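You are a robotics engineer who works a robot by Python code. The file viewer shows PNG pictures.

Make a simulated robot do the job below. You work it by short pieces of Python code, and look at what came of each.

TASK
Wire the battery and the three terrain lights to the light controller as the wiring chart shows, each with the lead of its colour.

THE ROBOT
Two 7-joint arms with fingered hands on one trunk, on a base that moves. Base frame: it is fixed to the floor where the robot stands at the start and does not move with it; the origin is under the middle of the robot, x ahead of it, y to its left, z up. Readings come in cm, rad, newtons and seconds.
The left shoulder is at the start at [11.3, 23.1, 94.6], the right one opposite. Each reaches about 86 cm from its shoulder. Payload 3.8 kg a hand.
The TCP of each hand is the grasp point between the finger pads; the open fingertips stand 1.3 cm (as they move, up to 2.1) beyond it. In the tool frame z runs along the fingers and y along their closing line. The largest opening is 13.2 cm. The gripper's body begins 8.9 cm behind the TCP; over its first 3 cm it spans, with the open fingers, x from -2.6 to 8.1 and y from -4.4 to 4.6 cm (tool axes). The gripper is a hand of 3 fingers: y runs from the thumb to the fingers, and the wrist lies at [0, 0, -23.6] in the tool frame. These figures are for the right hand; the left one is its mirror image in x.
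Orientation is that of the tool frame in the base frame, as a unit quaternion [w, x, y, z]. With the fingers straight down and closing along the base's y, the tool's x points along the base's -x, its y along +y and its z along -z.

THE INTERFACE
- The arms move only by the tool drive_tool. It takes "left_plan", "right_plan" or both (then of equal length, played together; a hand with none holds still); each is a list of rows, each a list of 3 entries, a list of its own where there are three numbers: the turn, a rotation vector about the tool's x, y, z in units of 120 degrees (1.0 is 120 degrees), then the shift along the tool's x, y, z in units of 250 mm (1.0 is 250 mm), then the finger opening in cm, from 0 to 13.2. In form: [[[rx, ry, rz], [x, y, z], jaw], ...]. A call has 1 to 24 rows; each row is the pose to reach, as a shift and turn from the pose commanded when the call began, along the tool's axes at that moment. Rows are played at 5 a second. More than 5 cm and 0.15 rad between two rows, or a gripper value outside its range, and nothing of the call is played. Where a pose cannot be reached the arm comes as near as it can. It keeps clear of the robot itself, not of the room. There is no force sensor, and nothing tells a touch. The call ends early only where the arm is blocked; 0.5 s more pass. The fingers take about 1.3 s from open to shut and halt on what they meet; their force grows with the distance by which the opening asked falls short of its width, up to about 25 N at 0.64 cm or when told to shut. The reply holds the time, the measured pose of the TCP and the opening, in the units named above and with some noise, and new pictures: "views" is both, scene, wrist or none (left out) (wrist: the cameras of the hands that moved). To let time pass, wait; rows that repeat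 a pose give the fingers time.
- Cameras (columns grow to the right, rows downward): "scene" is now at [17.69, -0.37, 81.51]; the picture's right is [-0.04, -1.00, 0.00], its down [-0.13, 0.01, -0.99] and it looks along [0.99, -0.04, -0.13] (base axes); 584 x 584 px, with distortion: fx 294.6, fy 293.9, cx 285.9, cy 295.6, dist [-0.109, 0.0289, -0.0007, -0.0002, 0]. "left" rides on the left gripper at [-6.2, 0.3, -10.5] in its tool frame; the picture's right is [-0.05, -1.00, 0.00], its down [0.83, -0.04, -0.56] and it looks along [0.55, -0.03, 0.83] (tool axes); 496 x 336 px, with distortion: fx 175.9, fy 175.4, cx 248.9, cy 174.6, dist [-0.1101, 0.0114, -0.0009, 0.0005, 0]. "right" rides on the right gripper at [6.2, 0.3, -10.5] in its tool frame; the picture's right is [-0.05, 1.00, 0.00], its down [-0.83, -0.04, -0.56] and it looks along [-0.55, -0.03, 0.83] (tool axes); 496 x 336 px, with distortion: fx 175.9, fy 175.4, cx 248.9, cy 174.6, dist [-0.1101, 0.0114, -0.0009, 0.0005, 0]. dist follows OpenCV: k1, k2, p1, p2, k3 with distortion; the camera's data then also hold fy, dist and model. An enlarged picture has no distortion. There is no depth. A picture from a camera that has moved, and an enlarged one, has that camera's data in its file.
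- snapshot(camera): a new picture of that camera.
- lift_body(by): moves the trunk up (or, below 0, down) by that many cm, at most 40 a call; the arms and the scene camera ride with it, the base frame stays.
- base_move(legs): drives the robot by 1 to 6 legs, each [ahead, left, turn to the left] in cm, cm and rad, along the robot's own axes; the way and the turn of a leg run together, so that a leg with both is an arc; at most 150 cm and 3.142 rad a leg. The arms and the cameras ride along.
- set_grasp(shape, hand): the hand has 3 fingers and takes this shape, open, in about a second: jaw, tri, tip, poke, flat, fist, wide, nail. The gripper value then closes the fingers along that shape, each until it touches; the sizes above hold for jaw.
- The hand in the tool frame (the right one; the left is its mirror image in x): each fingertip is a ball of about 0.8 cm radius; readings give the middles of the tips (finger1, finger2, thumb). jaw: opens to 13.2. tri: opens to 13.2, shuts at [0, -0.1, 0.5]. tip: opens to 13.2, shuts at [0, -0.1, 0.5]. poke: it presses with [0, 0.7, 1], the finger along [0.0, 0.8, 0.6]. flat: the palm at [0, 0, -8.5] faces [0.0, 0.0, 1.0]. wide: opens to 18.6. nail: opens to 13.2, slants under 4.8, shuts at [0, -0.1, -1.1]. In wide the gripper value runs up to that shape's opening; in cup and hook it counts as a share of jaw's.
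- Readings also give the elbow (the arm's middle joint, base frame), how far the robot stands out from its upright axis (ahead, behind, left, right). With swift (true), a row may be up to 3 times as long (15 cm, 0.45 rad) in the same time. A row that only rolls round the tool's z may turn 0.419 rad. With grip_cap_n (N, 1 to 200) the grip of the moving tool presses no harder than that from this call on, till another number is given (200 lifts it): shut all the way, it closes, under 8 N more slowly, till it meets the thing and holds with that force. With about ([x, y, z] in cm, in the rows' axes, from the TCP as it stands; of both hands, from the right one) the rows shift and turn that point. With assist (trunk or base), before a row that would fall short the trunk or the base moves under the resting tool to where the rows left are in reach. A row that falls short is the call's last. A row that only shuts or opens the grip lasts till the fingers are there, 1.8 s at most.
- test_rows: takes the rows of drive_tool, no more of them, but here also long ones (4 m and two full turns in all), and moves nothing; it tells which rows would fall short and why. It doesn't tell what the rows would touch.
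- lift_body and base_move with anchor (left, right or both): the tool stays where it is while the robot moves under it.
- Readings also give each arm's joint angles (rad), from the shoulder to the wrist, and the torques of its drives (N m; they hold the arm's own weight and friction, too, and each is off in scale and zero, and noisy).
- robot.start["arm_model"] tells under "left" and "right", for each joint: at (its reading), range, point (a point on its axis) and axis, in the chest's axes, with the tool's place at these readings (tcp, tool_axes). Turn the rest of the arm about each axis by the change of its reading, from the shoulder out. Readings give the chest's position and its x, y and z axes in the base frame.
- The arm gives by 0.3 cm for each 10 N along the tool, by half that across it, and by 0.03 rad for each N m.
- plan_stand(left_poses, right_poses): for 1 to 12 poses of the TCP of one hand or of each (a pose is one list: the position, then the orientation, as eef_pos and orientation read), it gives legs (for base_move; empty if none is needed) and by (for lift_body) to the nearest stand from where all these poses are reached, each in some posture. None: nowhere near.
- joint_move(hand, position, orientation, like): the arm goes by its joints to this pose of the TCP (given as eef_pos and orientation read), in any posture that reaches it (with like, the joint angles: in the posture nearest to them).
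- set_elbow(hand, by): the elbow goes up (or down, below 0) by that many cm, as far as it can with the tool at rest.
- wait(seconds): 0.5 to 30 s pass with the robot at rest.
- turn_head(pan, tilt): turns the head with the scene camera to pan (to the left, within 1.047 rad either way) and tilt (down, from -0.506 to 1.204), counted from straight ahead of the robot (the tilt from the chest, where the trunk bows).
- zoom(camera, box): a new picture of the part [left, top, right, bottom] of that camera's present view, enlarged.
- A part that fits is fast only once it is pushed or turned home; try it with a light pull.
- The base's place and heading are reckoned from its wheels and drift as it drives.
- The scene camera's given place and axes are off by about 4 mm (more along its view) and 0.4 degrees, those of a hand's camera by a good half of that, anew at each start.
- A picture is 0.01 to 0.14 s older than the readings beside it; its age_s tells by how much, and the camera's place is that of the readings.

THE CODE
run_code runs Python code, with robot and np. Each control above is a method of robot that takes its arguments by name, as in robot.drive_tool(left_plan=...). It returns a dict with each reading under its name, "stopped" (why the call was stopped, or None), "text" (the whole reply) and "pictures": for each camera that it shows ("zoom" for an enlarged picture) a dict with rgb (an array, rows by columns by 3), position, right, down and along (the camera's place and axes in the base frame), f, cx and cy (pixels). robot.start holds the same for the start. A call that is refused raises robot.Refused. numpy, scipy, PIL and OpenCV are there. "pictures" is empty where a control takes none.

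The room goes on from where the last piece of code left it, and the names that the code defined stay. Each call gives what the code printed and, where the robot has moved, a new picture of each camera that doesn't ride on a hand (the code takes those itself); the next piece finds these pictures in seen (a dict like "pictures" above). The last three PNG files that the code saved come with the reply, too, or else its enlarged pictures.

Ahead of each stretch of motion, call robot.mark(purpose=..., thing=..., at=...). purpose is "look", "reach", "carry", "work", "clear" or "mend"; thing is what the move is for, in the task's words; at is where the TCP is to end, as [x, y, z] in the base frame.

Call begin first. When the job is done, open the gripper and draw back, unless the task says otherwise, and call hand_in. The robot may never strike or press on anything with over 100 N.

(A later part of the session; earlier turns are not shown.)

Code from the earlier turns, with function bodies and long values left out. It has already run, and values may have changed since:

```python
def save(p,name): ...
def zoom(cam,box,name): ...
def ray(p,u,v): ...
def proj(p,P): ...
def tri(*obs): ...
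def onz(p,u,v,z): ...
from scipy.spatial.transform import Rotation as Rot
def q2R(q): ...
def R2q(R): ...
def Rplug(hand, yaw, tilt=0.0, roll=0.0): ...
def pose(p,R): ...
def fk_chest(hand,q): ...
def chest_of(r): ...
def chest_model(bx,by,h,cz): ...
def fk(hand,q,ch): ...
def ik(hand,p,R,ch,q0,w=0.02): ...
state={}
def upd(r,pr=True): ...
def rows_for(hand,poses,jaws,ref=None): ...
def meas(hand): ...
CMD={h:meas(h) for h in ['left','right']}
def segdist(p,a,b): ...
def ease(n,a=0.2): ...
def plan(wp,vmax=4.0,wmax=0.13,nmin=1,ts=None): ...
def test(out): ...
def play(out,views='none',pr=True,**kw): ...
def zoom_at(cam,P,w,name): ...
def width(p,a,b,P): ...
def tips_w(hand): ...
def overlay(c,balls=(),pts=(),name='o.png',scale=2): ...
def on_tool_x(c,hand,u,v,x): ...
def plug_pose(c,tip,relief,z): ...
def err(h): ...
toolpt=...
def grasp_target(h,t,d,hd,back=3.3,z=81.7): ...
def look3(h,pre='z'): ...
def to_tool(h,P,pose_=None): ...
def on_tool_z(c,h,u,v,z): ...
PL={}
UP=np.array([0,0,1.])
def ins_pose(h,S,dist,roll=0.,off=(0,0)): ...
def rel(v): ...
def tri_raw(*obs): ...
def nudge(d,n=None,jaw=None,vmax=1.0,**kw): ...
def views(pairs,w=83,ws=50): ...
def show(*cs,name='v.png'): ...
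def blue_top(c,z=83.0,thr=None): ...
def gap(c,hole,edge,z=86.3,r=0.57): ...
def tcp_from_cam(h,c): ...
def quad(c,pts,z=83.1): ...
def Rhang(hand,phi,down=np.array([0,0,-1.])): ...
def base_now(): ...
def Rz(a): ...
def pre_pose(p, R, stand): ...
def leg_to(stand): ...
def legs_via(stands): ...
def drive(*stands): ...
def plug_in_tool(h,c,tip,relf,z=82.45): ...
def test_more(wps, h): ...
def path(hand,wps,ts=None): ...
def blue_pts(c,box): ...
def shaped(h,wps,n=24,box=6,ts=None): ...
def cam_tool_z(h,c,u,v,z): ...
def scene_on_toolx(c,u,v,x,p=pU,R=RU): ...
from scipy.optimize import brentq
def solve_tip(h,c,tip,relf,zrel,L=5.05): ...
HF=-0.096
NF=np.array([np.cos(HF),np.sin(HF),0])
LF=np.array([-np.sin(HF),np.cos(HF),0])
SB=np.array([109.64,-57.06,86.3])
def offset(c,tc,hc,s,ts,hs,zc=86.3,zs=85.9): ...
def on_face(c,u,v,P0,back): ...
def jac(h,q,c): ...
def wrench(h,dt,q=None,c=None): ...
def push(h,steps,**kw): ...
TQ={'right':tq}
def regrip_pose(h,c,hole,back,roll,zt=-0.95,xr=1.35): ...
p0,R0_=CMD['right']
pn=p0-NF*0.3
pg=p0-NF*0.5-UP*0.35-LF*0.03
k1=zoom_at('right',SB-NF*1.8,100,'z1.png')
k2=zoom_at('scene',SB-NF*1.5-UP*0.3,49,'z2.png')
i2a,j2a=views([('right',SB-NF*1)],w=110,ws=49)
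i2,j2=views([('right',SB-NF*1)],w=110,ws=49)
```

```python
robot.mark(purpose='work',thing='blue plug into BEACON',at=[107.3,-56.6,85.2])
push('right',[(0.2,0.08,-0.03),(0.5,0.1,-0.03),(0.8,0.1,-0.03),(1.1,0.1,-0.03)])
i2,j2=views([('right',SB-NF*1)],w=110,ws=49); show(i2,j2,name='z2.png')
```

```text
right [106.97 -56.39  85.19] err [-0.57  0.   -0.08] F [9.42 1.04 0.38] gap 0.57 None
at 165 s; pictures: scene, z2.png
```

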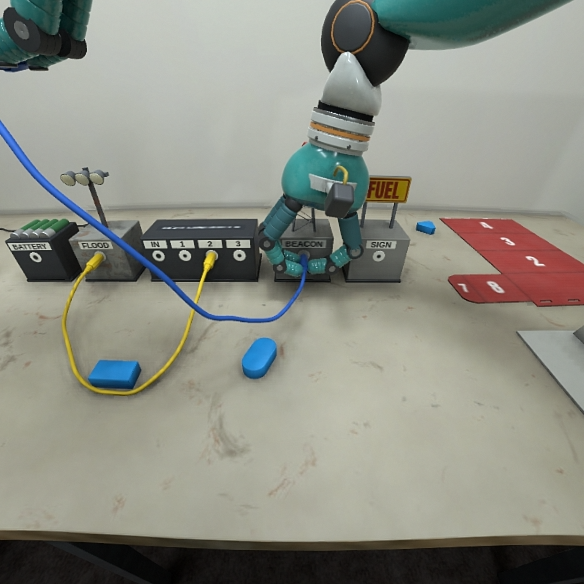

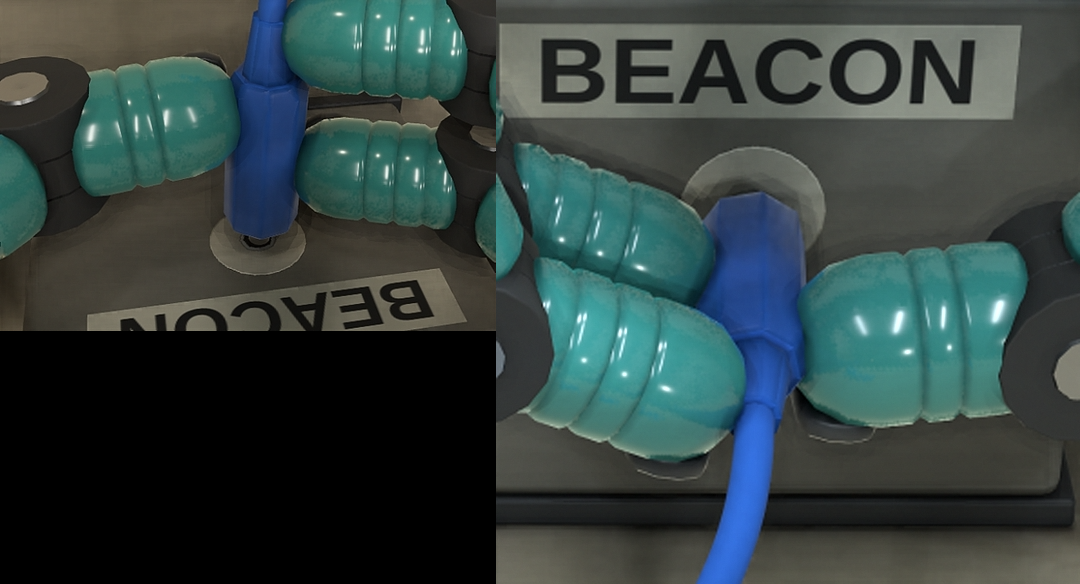

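```python
push('right',[(0.15,-0.03,0.02),(0.3,-0.05,0.04),(0.45,-0.06,0.05)],grip_cap_n=12)
i2,j2=views([('right',SB-NF*1)],w=110,ws=49); show(i2,j2,name='z2.png')
```

```text
right [107.3  -56.51  85.15] err [-0.68 -0.03 -0.17] F [ 9.8   1.4  -0.72] gap 0.54 None
at 166 s; pictures: scene, z2.png
```

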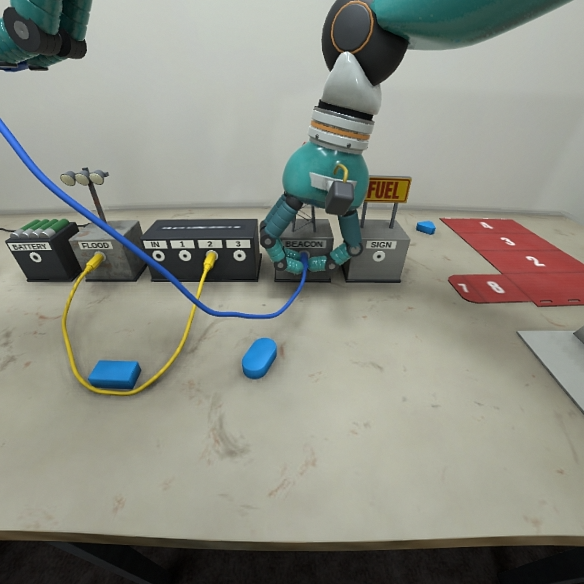

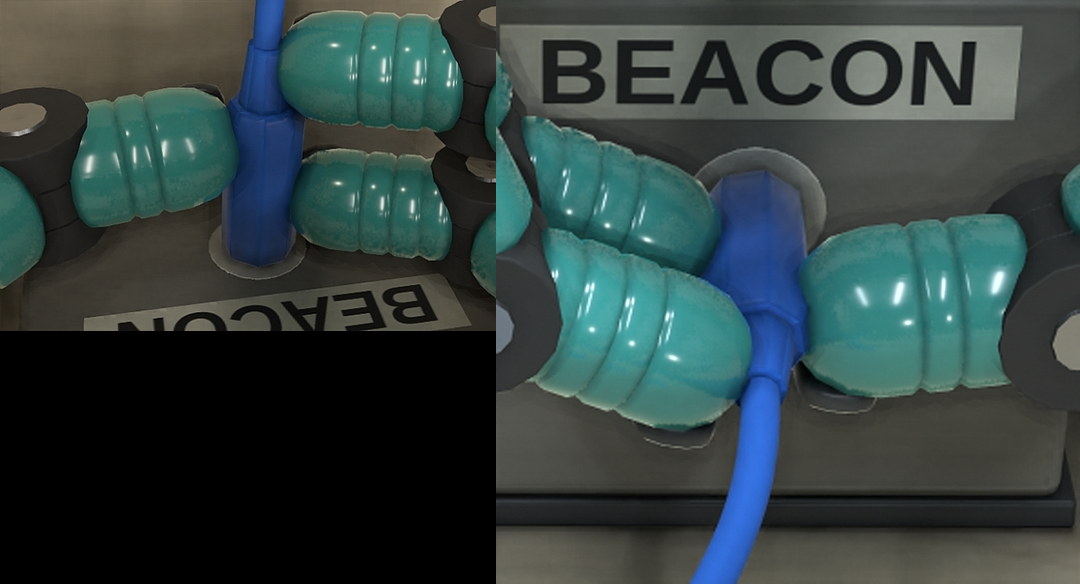

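```python
push('right',[(-0.3,0,0),(-0.6,0,0),(-0.8,0,0)])
i2,j2=views([('right',SB-NF*1)],w=110,ws=49); show(i2,j2,name='z2.png')
h1=zoom_at('left',toolpt('left',[1,0,-0.7]),124,'z1.png'); print(state['left_finger_gap'])
```

```text
right [107.33 -56.54  85.19] err [ 0.16 -0.05 -0.13] F [-1.4   0.13  0.38] gap 0.52 None
0.46
at 167 s; pictures: scene, z2.png, z1.png
```

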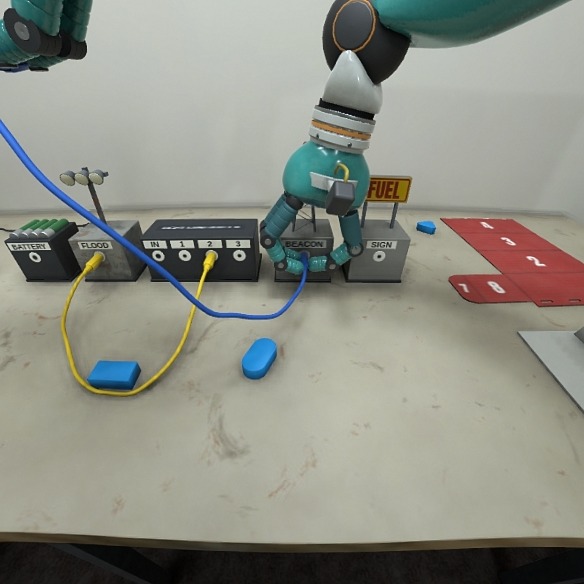

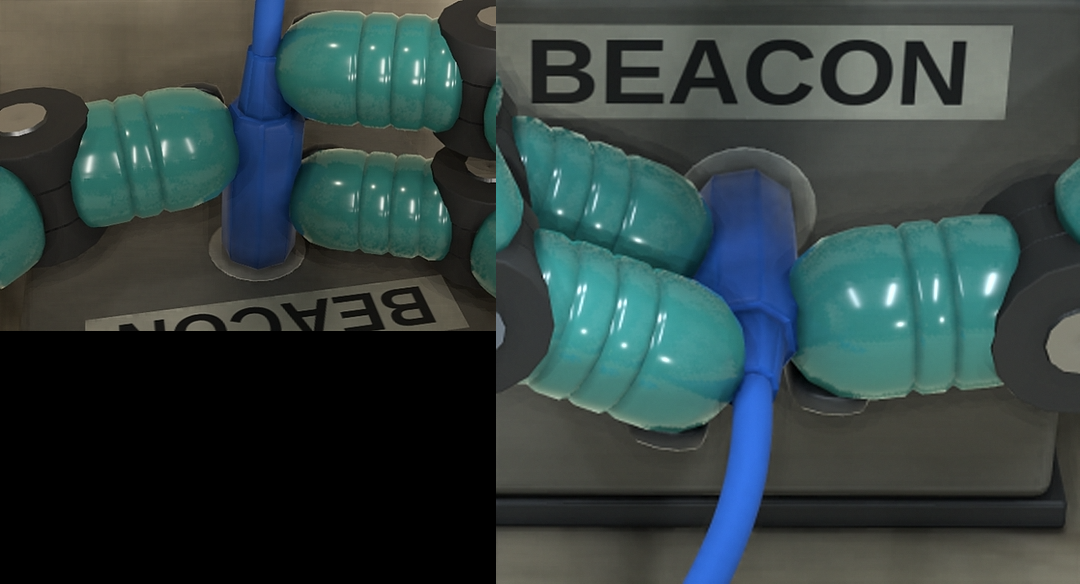

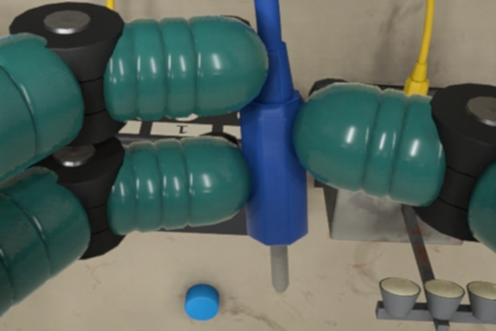

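```python
robot.mark(purpose='clear',thing='blue plug in BEACON',at=[103,-69,118])
p0,R0_=CMD['right']
r=play({'right':[(p0+NF*0.1,R0_,2.3),(p0+NF*0.1,R0_,2.3)]},pr=False)
a,d,b=solve_tip('left',h1,(280,292),(273,44),-0.7,L=5.0); print(a,d,b)
dd=np.array([d[0],d[1],d[2]*0.5]); PL['left']=(a-[0.08,0,0],dd/np.linalg.norm(dd))
S3=np.array([110.77,-48.49,85.8])+np.array([-0.35,-0.1,0.55])
pl3=ins_pose('left',S3,2.0,0.28); print(pl3)
wp={'right':[(p0-NF*0.8+UP*2.2-LF*0.3,R0_,2.3),(p0-NF*2.5+UP*12-LF*3,R0_,2.3),([103,-69,118],Rplug('right',-0.9),2.3)],
    'left':[(CMD['left'][0]+[-0.3,-0.3,-0.5],CMD['left'][1],0),([97.5,-39.5,102],Rplug('left',HF,0,0.05),0),([97.5,-43.5,96],Rplug('left',HF-0.04,0,0.15),0)]}
out=plan(wp,vmax=3.5,ts={'right':[0.15,0.45,1],'left':[0.3,0.6,1]})
if test(out):
    r=play(out,pr=False)
    robot.mark(purpose='carry',thing='blue plug to socket 3',at=[float(x) for x in pl3[0]])
    out=plan({'left':[(pl3[0]-NF*3.5+UP*3.5+LF*0.8,pl3[1],0),(*pl3,0)]},vmax=2.0)
    if test(out):
        r=play(out)
        i1,j1=views([('left',S3-NF*0.8)],w=100,ws=60); show(i1,j1,name='z1.png')
```

```text
[ 3.648 -0.827 -1.453] [ 0.984 -0.093 -0.151] [-1.273 -0.361 -0.7  ]
(array([104.703, -48.179,  85.088]), array([[ 0.981, -0.185, -0.049],
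       [-0.164, -0.944,  0.285],
       [-0.099, -0.272, -0.957]]))
16 rows: every row is in reach
left fingertips at the last pose, as now bent (base frame): [[96.2, -44.3, 97.0], [98.6, -44.8, 97.0], [97.7, -42.4, 97.4]]
right fingertips at the last pose, as now bent (base frame): [[103.8, -66.8, 118.9], [105.2, -68.7, 118.9], [101.3, -70.3, 119.0]]
9 rows: every row is in reach
left fingertips at the last pose, as now bent (base frame): [[103.5, -49.1, 86.1], [105.8, -49.6, 85.8], [105.1, -47.3, 86.7]]
left [104.89, -48.26, 85.18] plugdir [ 0.982 -0.163 -0.098] z [-0.048  0.285 -0.957] gap 0.46 q [1.696, 0.433, -1.662, 1.29, 1.648, -1.487, -0.473] elb [94.52, -29.54, 118.43]
right [103.08, -68.92, 117.94] plugdir [ 0.62  -0.785  0.002] z [ 0.002 -0.001 -1.   ] gap 2.26 q [2.222, 1.012, -1.614, 1.478, 2.124, -1.656, 0.141] elb [80.87, -88.7, 137.53]
t 173.9 stopped None base [57.89, -49.64, -0.091] chest [56.24, -49.69, 117.8]
left err [ 0.19 -0.08  0.09] [-0.    -0.001  0.001] tips [[-1.21, 0.78, -1.05], [1.2, 0.87, -1.15], [-0.09, -1.36, -1.13]]
at 174 s; pictures: scene, z1.png
```

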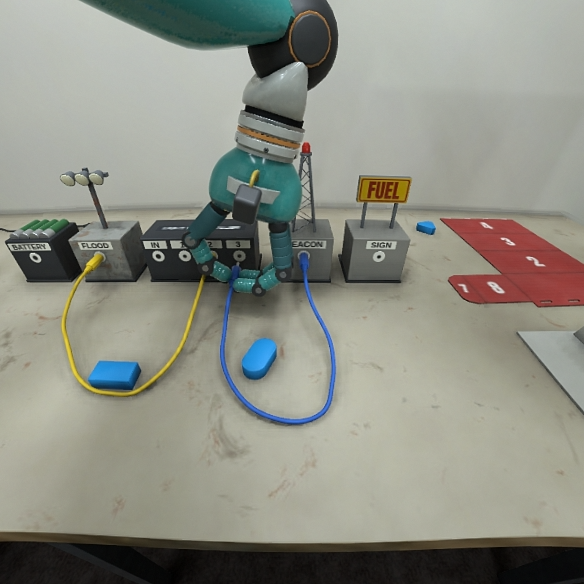

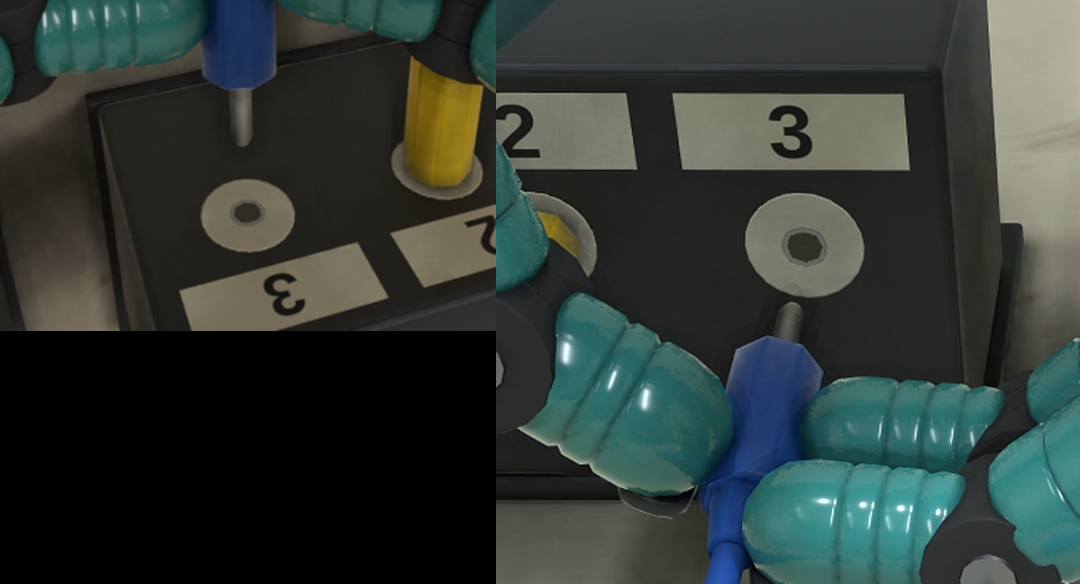

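```python
print('ring',np.linalg.norm(onz(i1,201,216,86.3)-onz(i1,295,215,86.3)),np.linalg.norm(onz(j1,249,243,85.9)-onz(j1,368,247,85.9)))
v=offset(i1,(242,145),(247,213),j1,(297,303),(308,246.5)); print(v)
k=zoom_at('left',toolpt('left',[2,0,-0.9]),150,'z1.png'); ks=zoom_at('scene',toolpt('left',[2,0,-0.9]),70,'z2.png')
```

```text
ring 1.764766273476461 1.6095340940781624
  same-height [1.55 0.06 0.  ] hole [110.1  -48.51  86.3 ]
  same-height [1.48 0.05 0.  ] hole [110.46 -48.48  85.9 ]
[ 1.65  0.09 -0.1 ]
at 174 s; pictures: z1.png, z2.png
```

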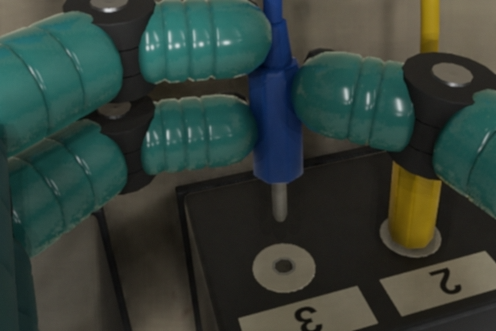

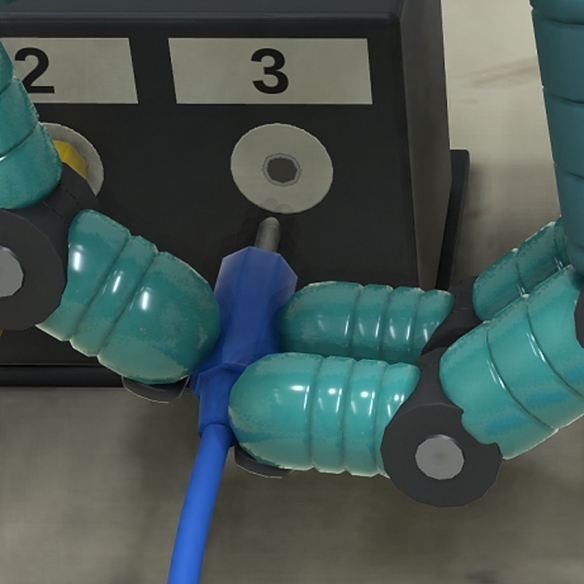

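```python
def axis_from_scene(c,tip,relf,ztip=85.98,L=5.05):
    a=onz(c,*tip,ztip); o,d=ray(c,*relf); t=brentq(lambda t:np.linalg.norm(o+d*t-a)-L,5,(a-o)@d); b=o+d*t; return rel(a-[0,0,0.08]-b)/L
print('dir',axis_from_scene(ks,(272,217),(217,433)))
robot.mark(purpose='work',thing='blue plug into socket 3',at=[108,-48.5,85.1])
r=nudge({'left':(1.25,0.08,-0.02)},pr=False); print(meas('left')[0],err('left')); TQ['left']=np.array(state['left_joint torques'])
i1,j1=views([('left',S3)],w=83,ws=49); show(i1,j1,name='z1.png')
```

```text
dir [ 0.996 -0.02   0.061]
[106.12 -48.23  85.04] [ 0.165 -0.011 -0.028]
at 175 s; pictures: scene, z1.png
```

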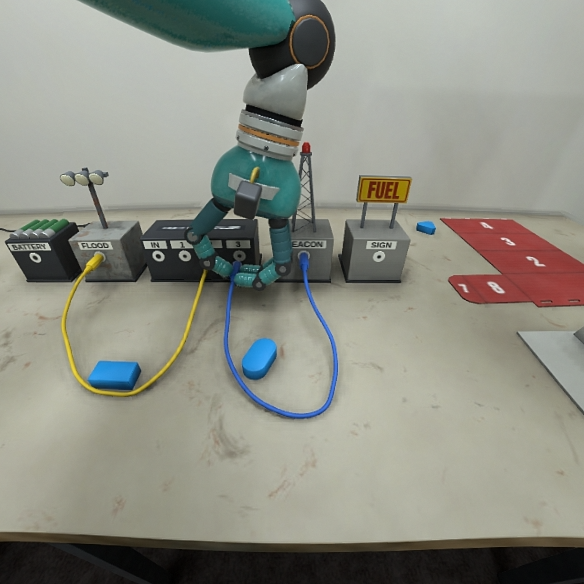

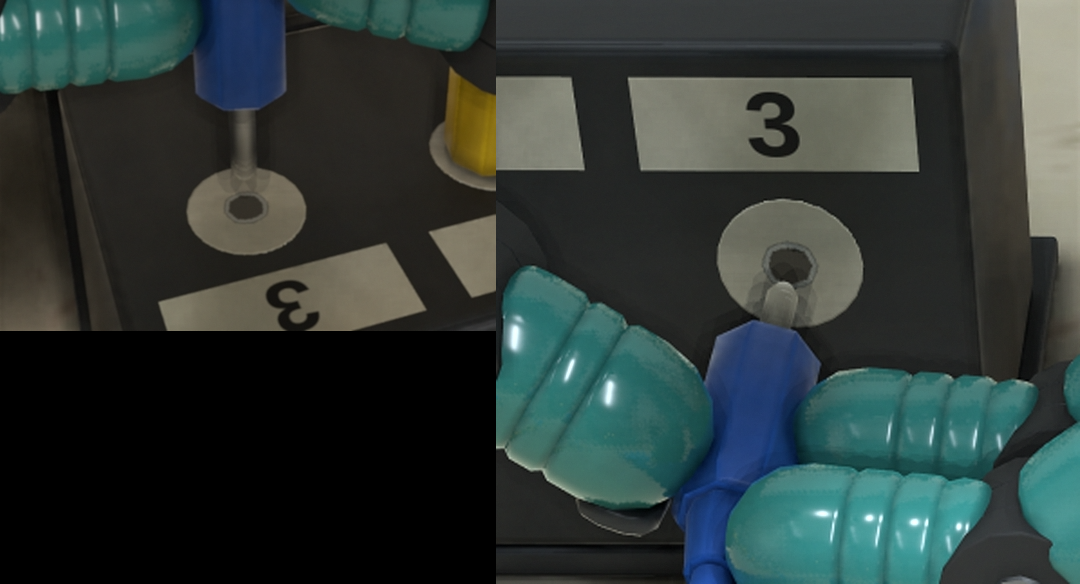

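```python
v=offset(i1,(245,184),(246.5,208),j1,(288,282),(294.5,265)); print(v)
dz=np.clip(v[2]+0.08,-0.1,0.1)
push('left',[(0.2,v[1],dz),(0.55,v[1],dz),(0.9,v[1],dz+0.06),(v[0]+0.95,v[1],dz+0.15)])
i1,j1=views([('left',S3-NF*0.5)],w=110,ws=49); show(i1,j1,name='z1.png')
```

```text
same-height [0.43 0.01 0.  ] hole [110.48 -48.57  86.3 ]
  same-height [ 0.37 -0.02  0.  ] hole [110.47 -48.51  85.9 ]
[ 0.49  0.02 -0.07]
left [107.29 -48.4   85.38] err [-0.09 -0.07  0.15] F [ 3.68 -0.18 -0.18] gap 0.42 None
at 176 s; pictures: scene, z1.png
```

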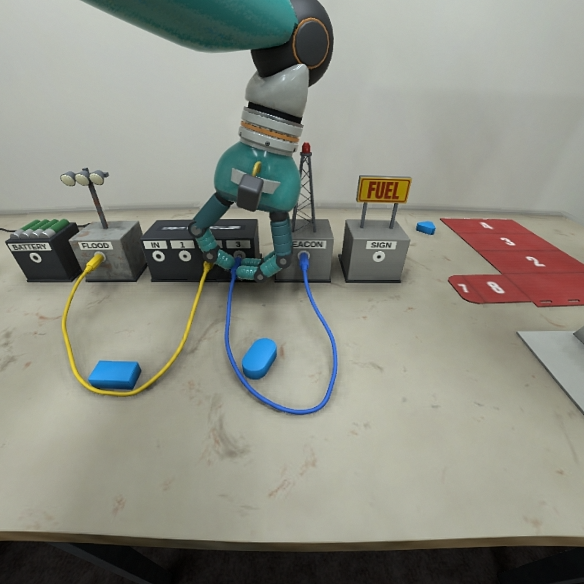

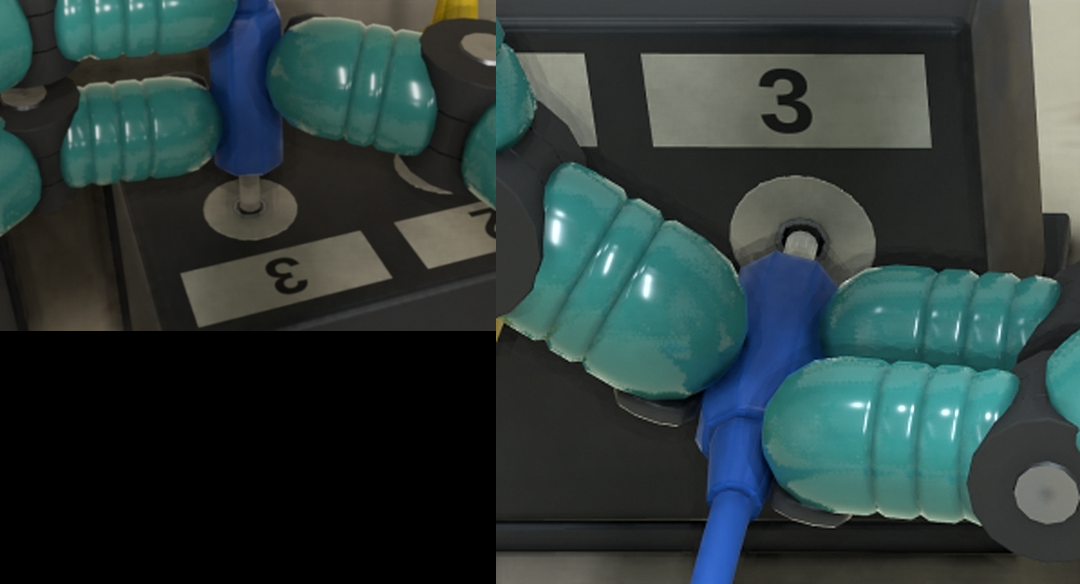

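```python
g,o=gap(i1,(250,207),(249,175)); print(g,'tcp to face',rel(o-tcp_from_cam('left',i1)[0]))
push('left',[(0.0,0,0),(0.25,0,0.02),(0.5,0,0.04),(0.8,0,0.05)],grip_cap_n=11)
i1,j1=views([('left',S3-NF*0.5)],w=110,ws=49); show(i1,j1,name='z1.png')
```

```text
[ 1.13  0.18 -0.57] tcp to face [2.93 0.15 1.12]
left [107.52 -48.52  85.4 ] err [-0.65 -0.17  0.12] F [16.59 -0.48 -2.03] gap 0.24 None
at 177 s; pictures: scene, z1.png
```

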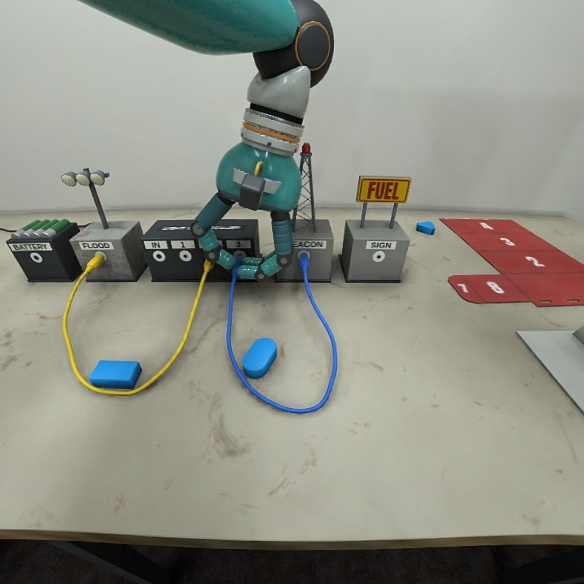

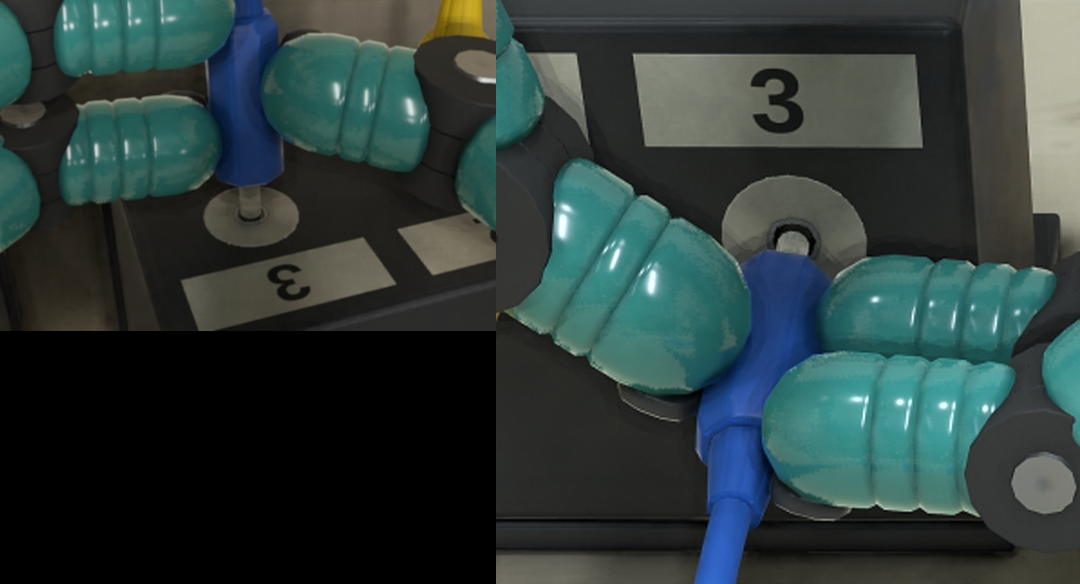

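```python
Hs=onz(j1,297,240,85.9); print('rear',rel(on_face(j1,233,510,Hs,4.72)-Hs),gap(i1,(251,215),(249,185))[0])
push('left',[(-0.35,0,0),(-0.65,0,0)])
i1,j1=views([('left',S3-NF*1.2)],w=124,ws=49); show(i1,j1,name='z1.png')
```

```text
rear [-4.72  0.06 -0.41] [ 1.09  0.2  -0.57]
left [107.47 -48.51  85.46] err [-0.05 -0.16  0.18] F [ 5.48 -0.24 -0.25] gap 0.26 None
at 177 s; pictures: scene, z1.png
```

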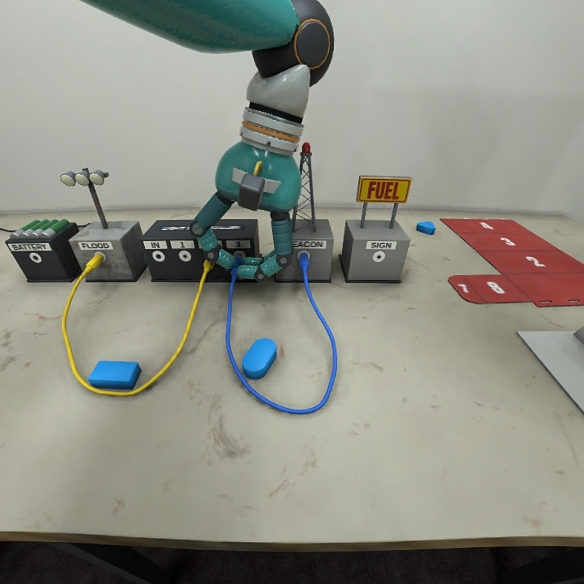

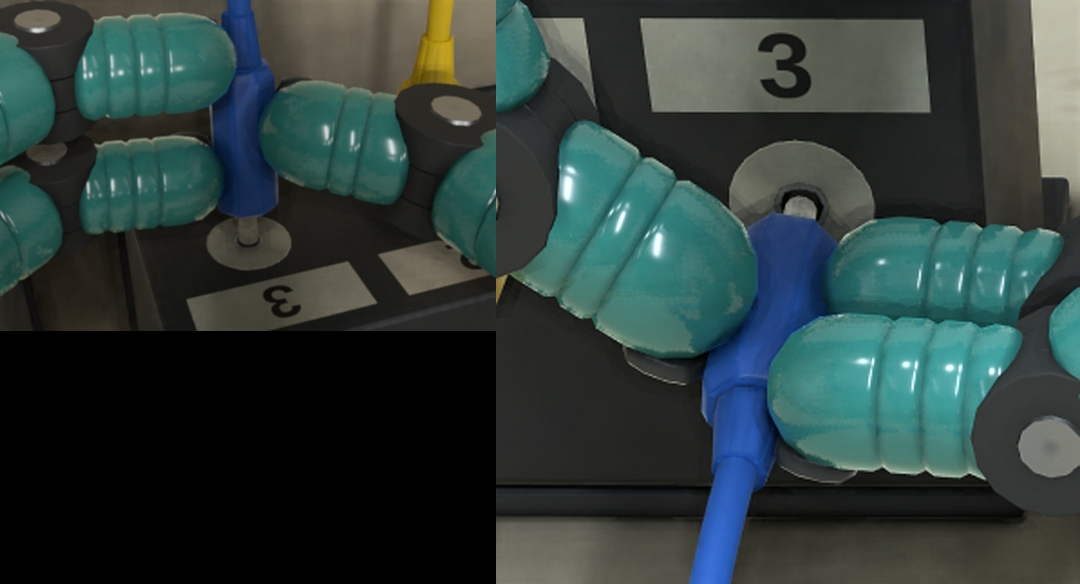

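```python
push('left',[(0,0,0.15),(0.05,0,0.3),(0.2,0,0.36),(0.45,0,0.36)],grip_cap_n=7)
i1,j1=views([('left',S3-NF*1.2)],w=124,ws=49); show(i1,j1,name='z1.png')
```

```text
left [107.67 -48.64  85.65] err [-0.29 -0.27  0.01] F [ 8.14 -0.46 -0.48] gap 0.24 None
at 179 s; pictures: scene, z1.png
```

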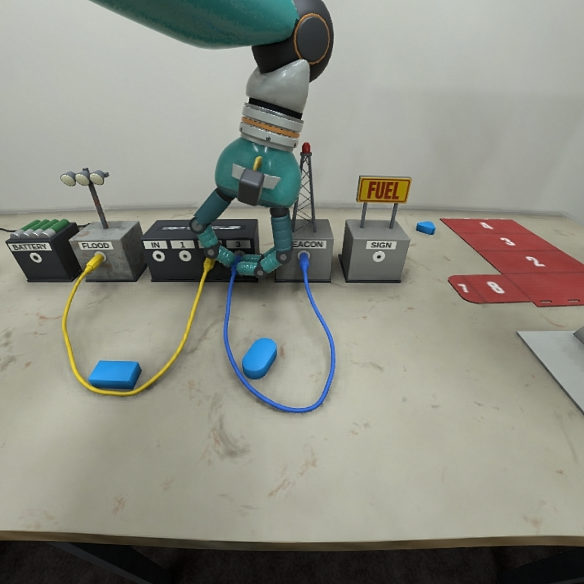

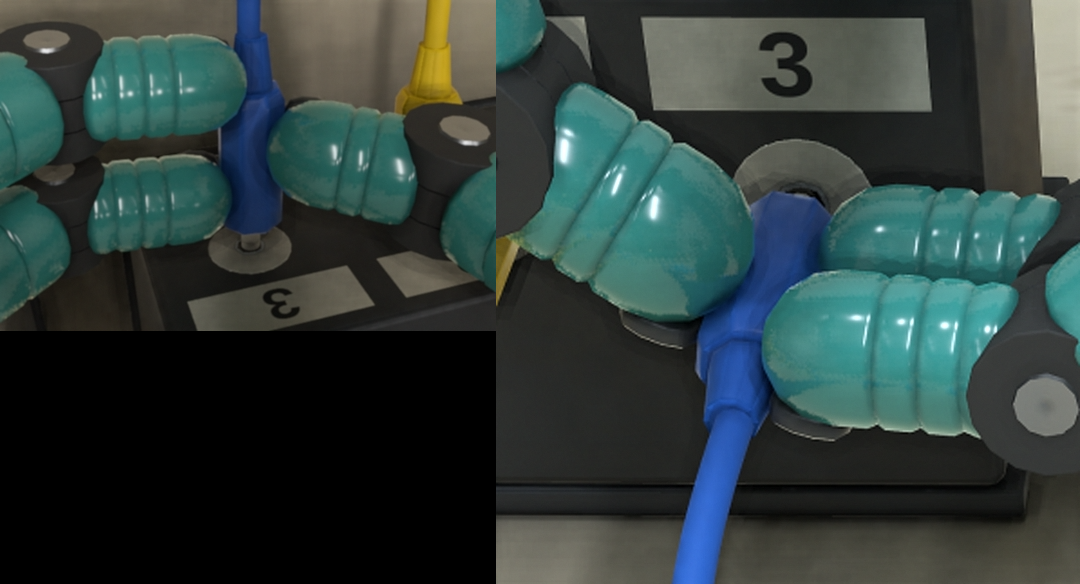

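```python
g,o=gap(i1,(250,246),(254,234)); Hs=onz(j1,306,204,85.9); print(g,'tcp to face',rel(o-tcp_from_cam('left',i1)[0]),'rear',rel(on_face(j1,233,420,Hs,3.62+g[0])-Hs))
push('left',[(0.12,0,0),(0.25,0,0)])
i1,j1=views([('left',S3-NF*1.2)],w=124,ws=49); show(i1,j1,name='z1.png')
```

```text
[ 0.71  0.1  -0.57] tcp to face [2.65 0.24 0.69] rear [-4.33  0.15 -0.  ]
left [107.84 -48.44  85.75] err [-0.39 -0.06  0.11] F [12.56  0.25 -1.43] gap 0.2 None
at 179 s; pictures: scene, z1.png
```

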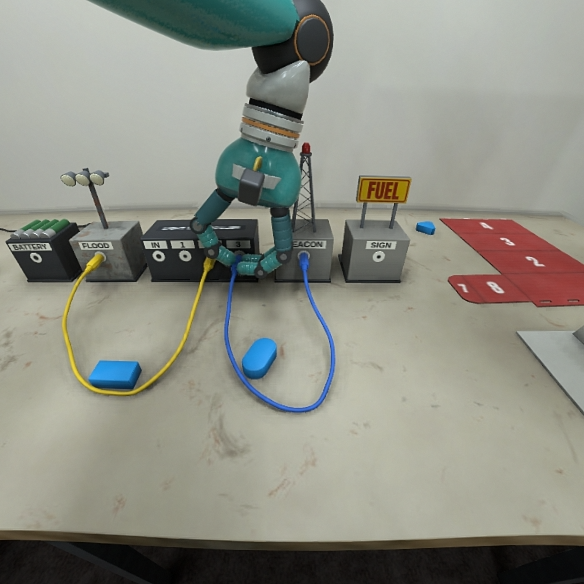

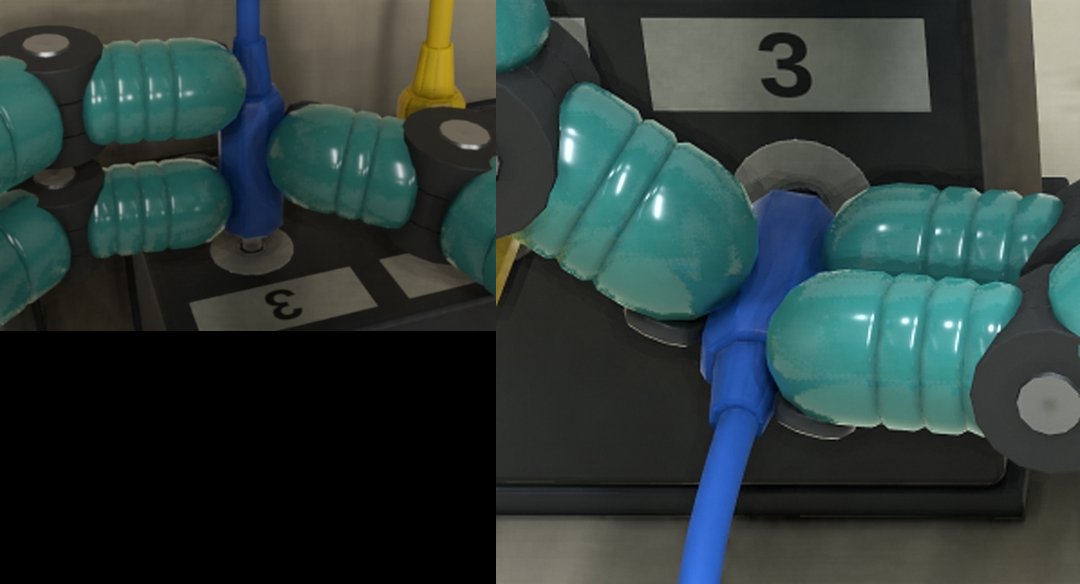

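```python
robot.mark(purpose='mend',thing='blue plug in socket 3',at=[107.4,-48.3,85.2])
p0,R0_=CMD['left']; pn=p0-NF*0.6
r=play({'left':[(pn,R0_,0),(pn,R0_,1.9),(pn,R0_,1.9)]},pr=False); print(state['left_finger_gap'])
k1,k2=views([('left',S3-NF*1.2)],w=124,ws=49); show(k1,k2,name='z1.png')
```

```text
1.86
at 181 s; pictures: scene, z1.png
```

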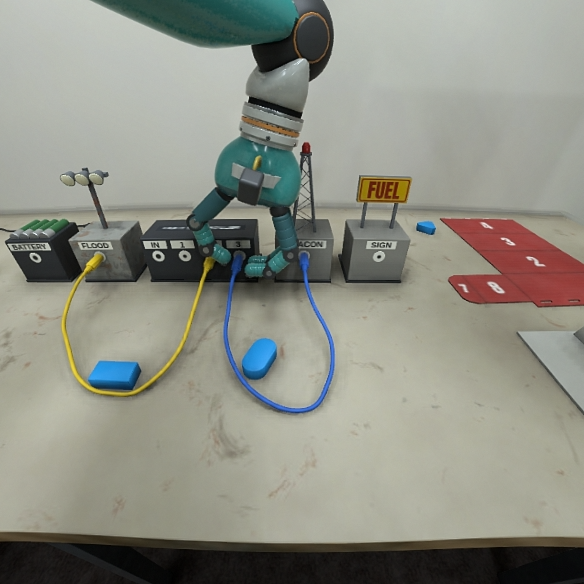

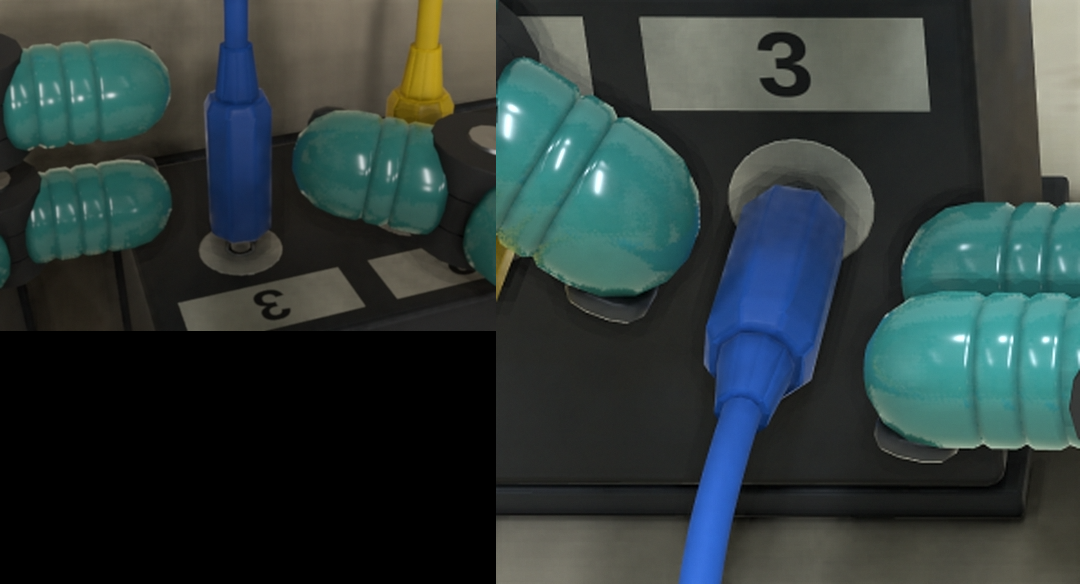

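```python
Hh=onz(k1,240.5,248,86.3); Hs=onz(k2,305,204,85.9); rh=rel(onz(k1,236,45,86.3)-Hh); rs=rel(onz(k2,243,412,85.9)-Hs); print(rh,rs,gap(k1,(240.5,248),(241,241))[0])
pg,Rg=regrip_pose('left',k1,Hh,-(rh[0]*0.6+rs[0]*0.4),0.37,zt=-1.15,xr=1.35); print(rel(pg-CMD['left'][0]),Rot.from_matrix(Rg@CMD['left'][1].T).as_rotvec())
r=play(plan({'left':[(pg,Rg,1.9)]},vmax=0.5,wmax=0.05),pr=False); TQ['left']=np.array(state['left_joint torques'])
k1,k2=views([('left',S3-NF*1.2)],w=124,ws=60); show(k1,k2,name='z1.png')
```

```text
[-4.08  0.02  0.  ] [-4.18  0.07  0.  ] [ 0.61  0.16 -0.57]
[-0.27  0.34 -0.51] [ 0.079 -0.083 -0.015]
at 182 s; pictures: scene, z1.png
```

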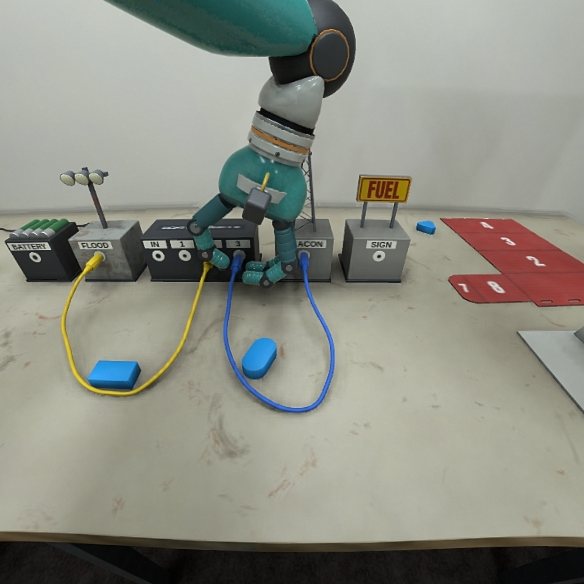

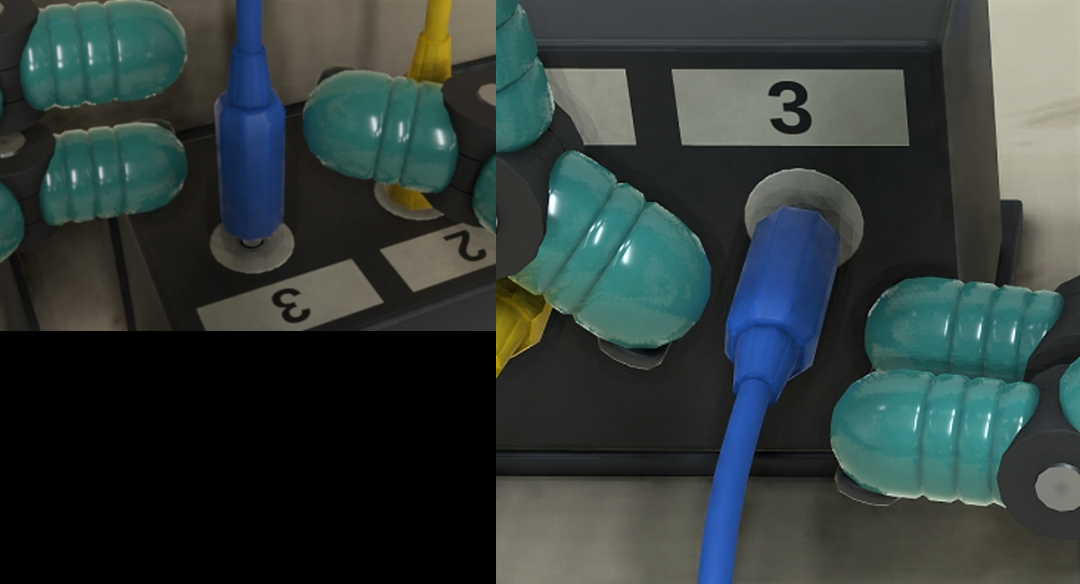

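```python
Hs=onz(k2,308,222,85.9); tn=rel(on_face(k2,138,355,Hs,2.7)-Hs); fn=rel(on_face(k2,370,490,Hs,4.2)-Hs); print(tn,fn)
up=np.array([-np.sin(0.37),np.cos(0.37)]); print('nails below axis',-tn[1:]@up,-fn[1:]@up)
r=play({'left':[(pg,Rg,0)]},grip_cap_n=11,pr=False); print(state['left_finger_gap'],wrench('left',np.array(state['left_joint torques'])-TQ['left'])[2])
i1,j1=views([('left',S3-NF*1.2)],w=124,ws=60); show(i1,j1,name='z1.png')
```

```text
[-2.7   1.85 -0.41] [-4.2  -1.19 -1.45]
nails below axis 1.0512427608336539 0.9215522870904452
0.62 [ 0.59  0.05 -0.85]
at 183 s; pictures: scene, z1.png
```

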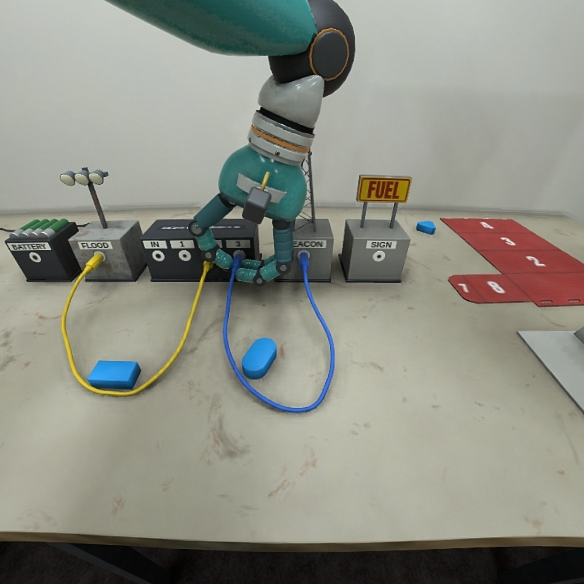

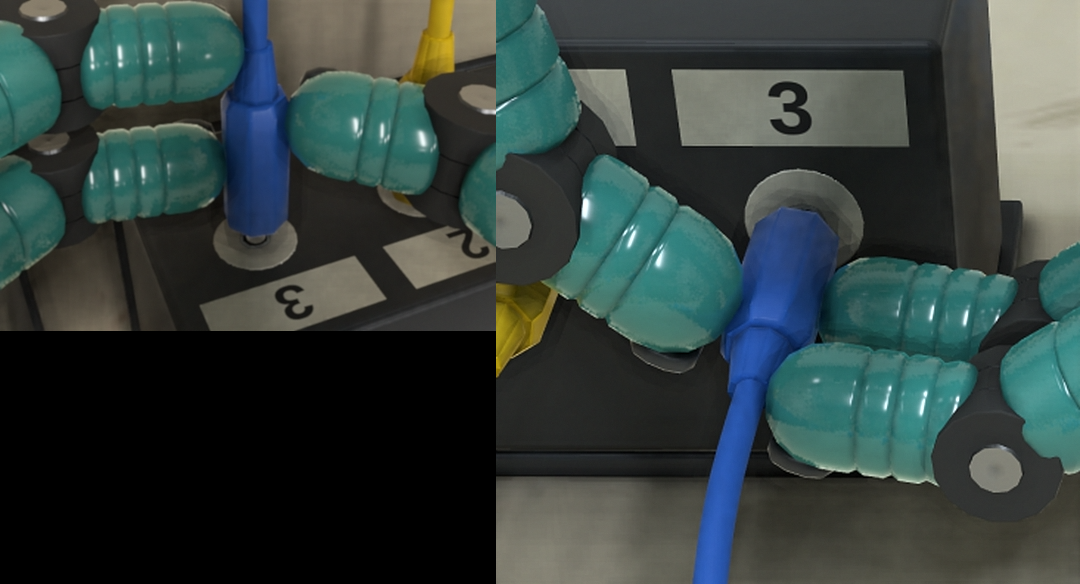

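```python
robot.mark(purpose='work',thing='blue plug into socket 3',at=[107.9,-48.2,85.2])
push('left',[(0.25,-0.03,0.02),(0.5,-0.05,0.04),(0.75,-0.06,0.05),(1.0,-0.06,0.06)])
i1,j1=views([('left',S3-NF*1.2)],w=124,ws=60); show(i1,j1,name='z1.png')
```

```text
left [107.98 -48.12  85.35] err [-0.41 -0.01  0.16] F [10.21 -0.95 -2.63] gap 0.49 None
at 184 s; pictures: scene, z1.png
```

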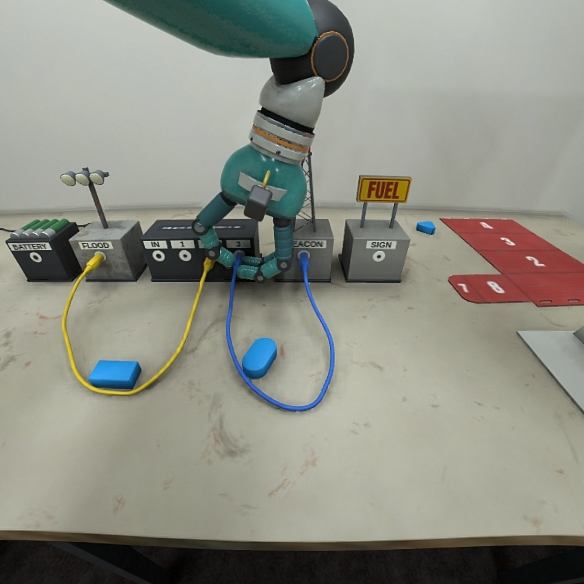

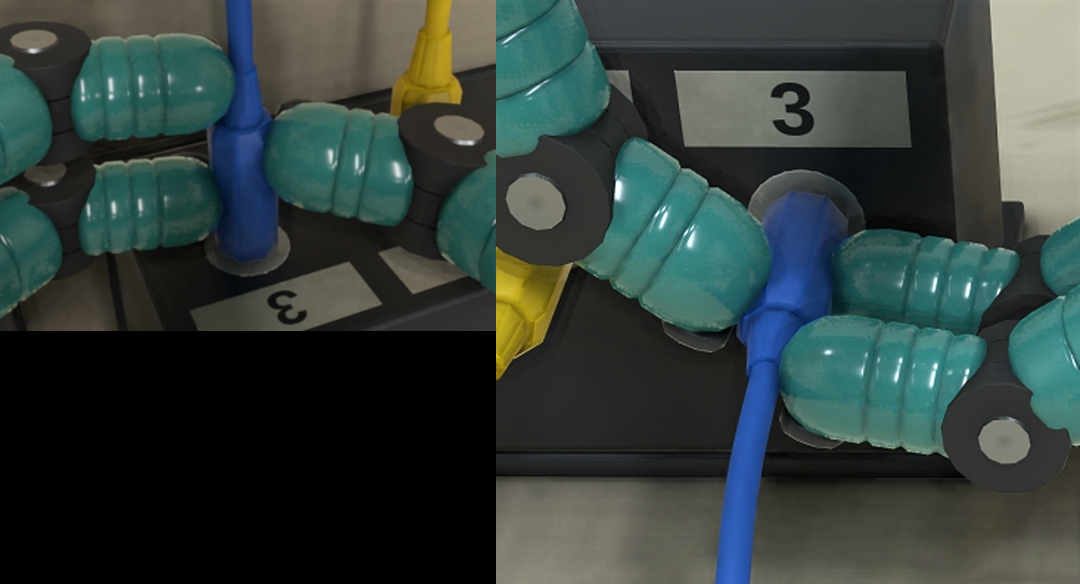

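```python
push('left',[(0.12,0,0.02),(0.25,0,0.04)])
i1,j1=views([('left',S3-NF*1.2)],w=100,ws=49); show(i1,j1,name='z1.png')
push('left',[(-0.35,0,0),(-0.7,0,0),(-0.9,0,0)])
i1,j1=views([('left',S3-NF*1.2)],w=100,ws=49); show(i1,j1,name='z2.png')
```

```text
left [108.06 -48.17  85.46] err [-0.58 -0.05  0.23] F [12.06 -1.06 -2.98] gap 0.48 None
left [108.02 -48.19  85.36] err [ 0.28 -0.08  0.13] F [-3.05  0.88  0.  ] gap 0.51 None
at 186 s; pictures: scene, z1.png, z2.png
```

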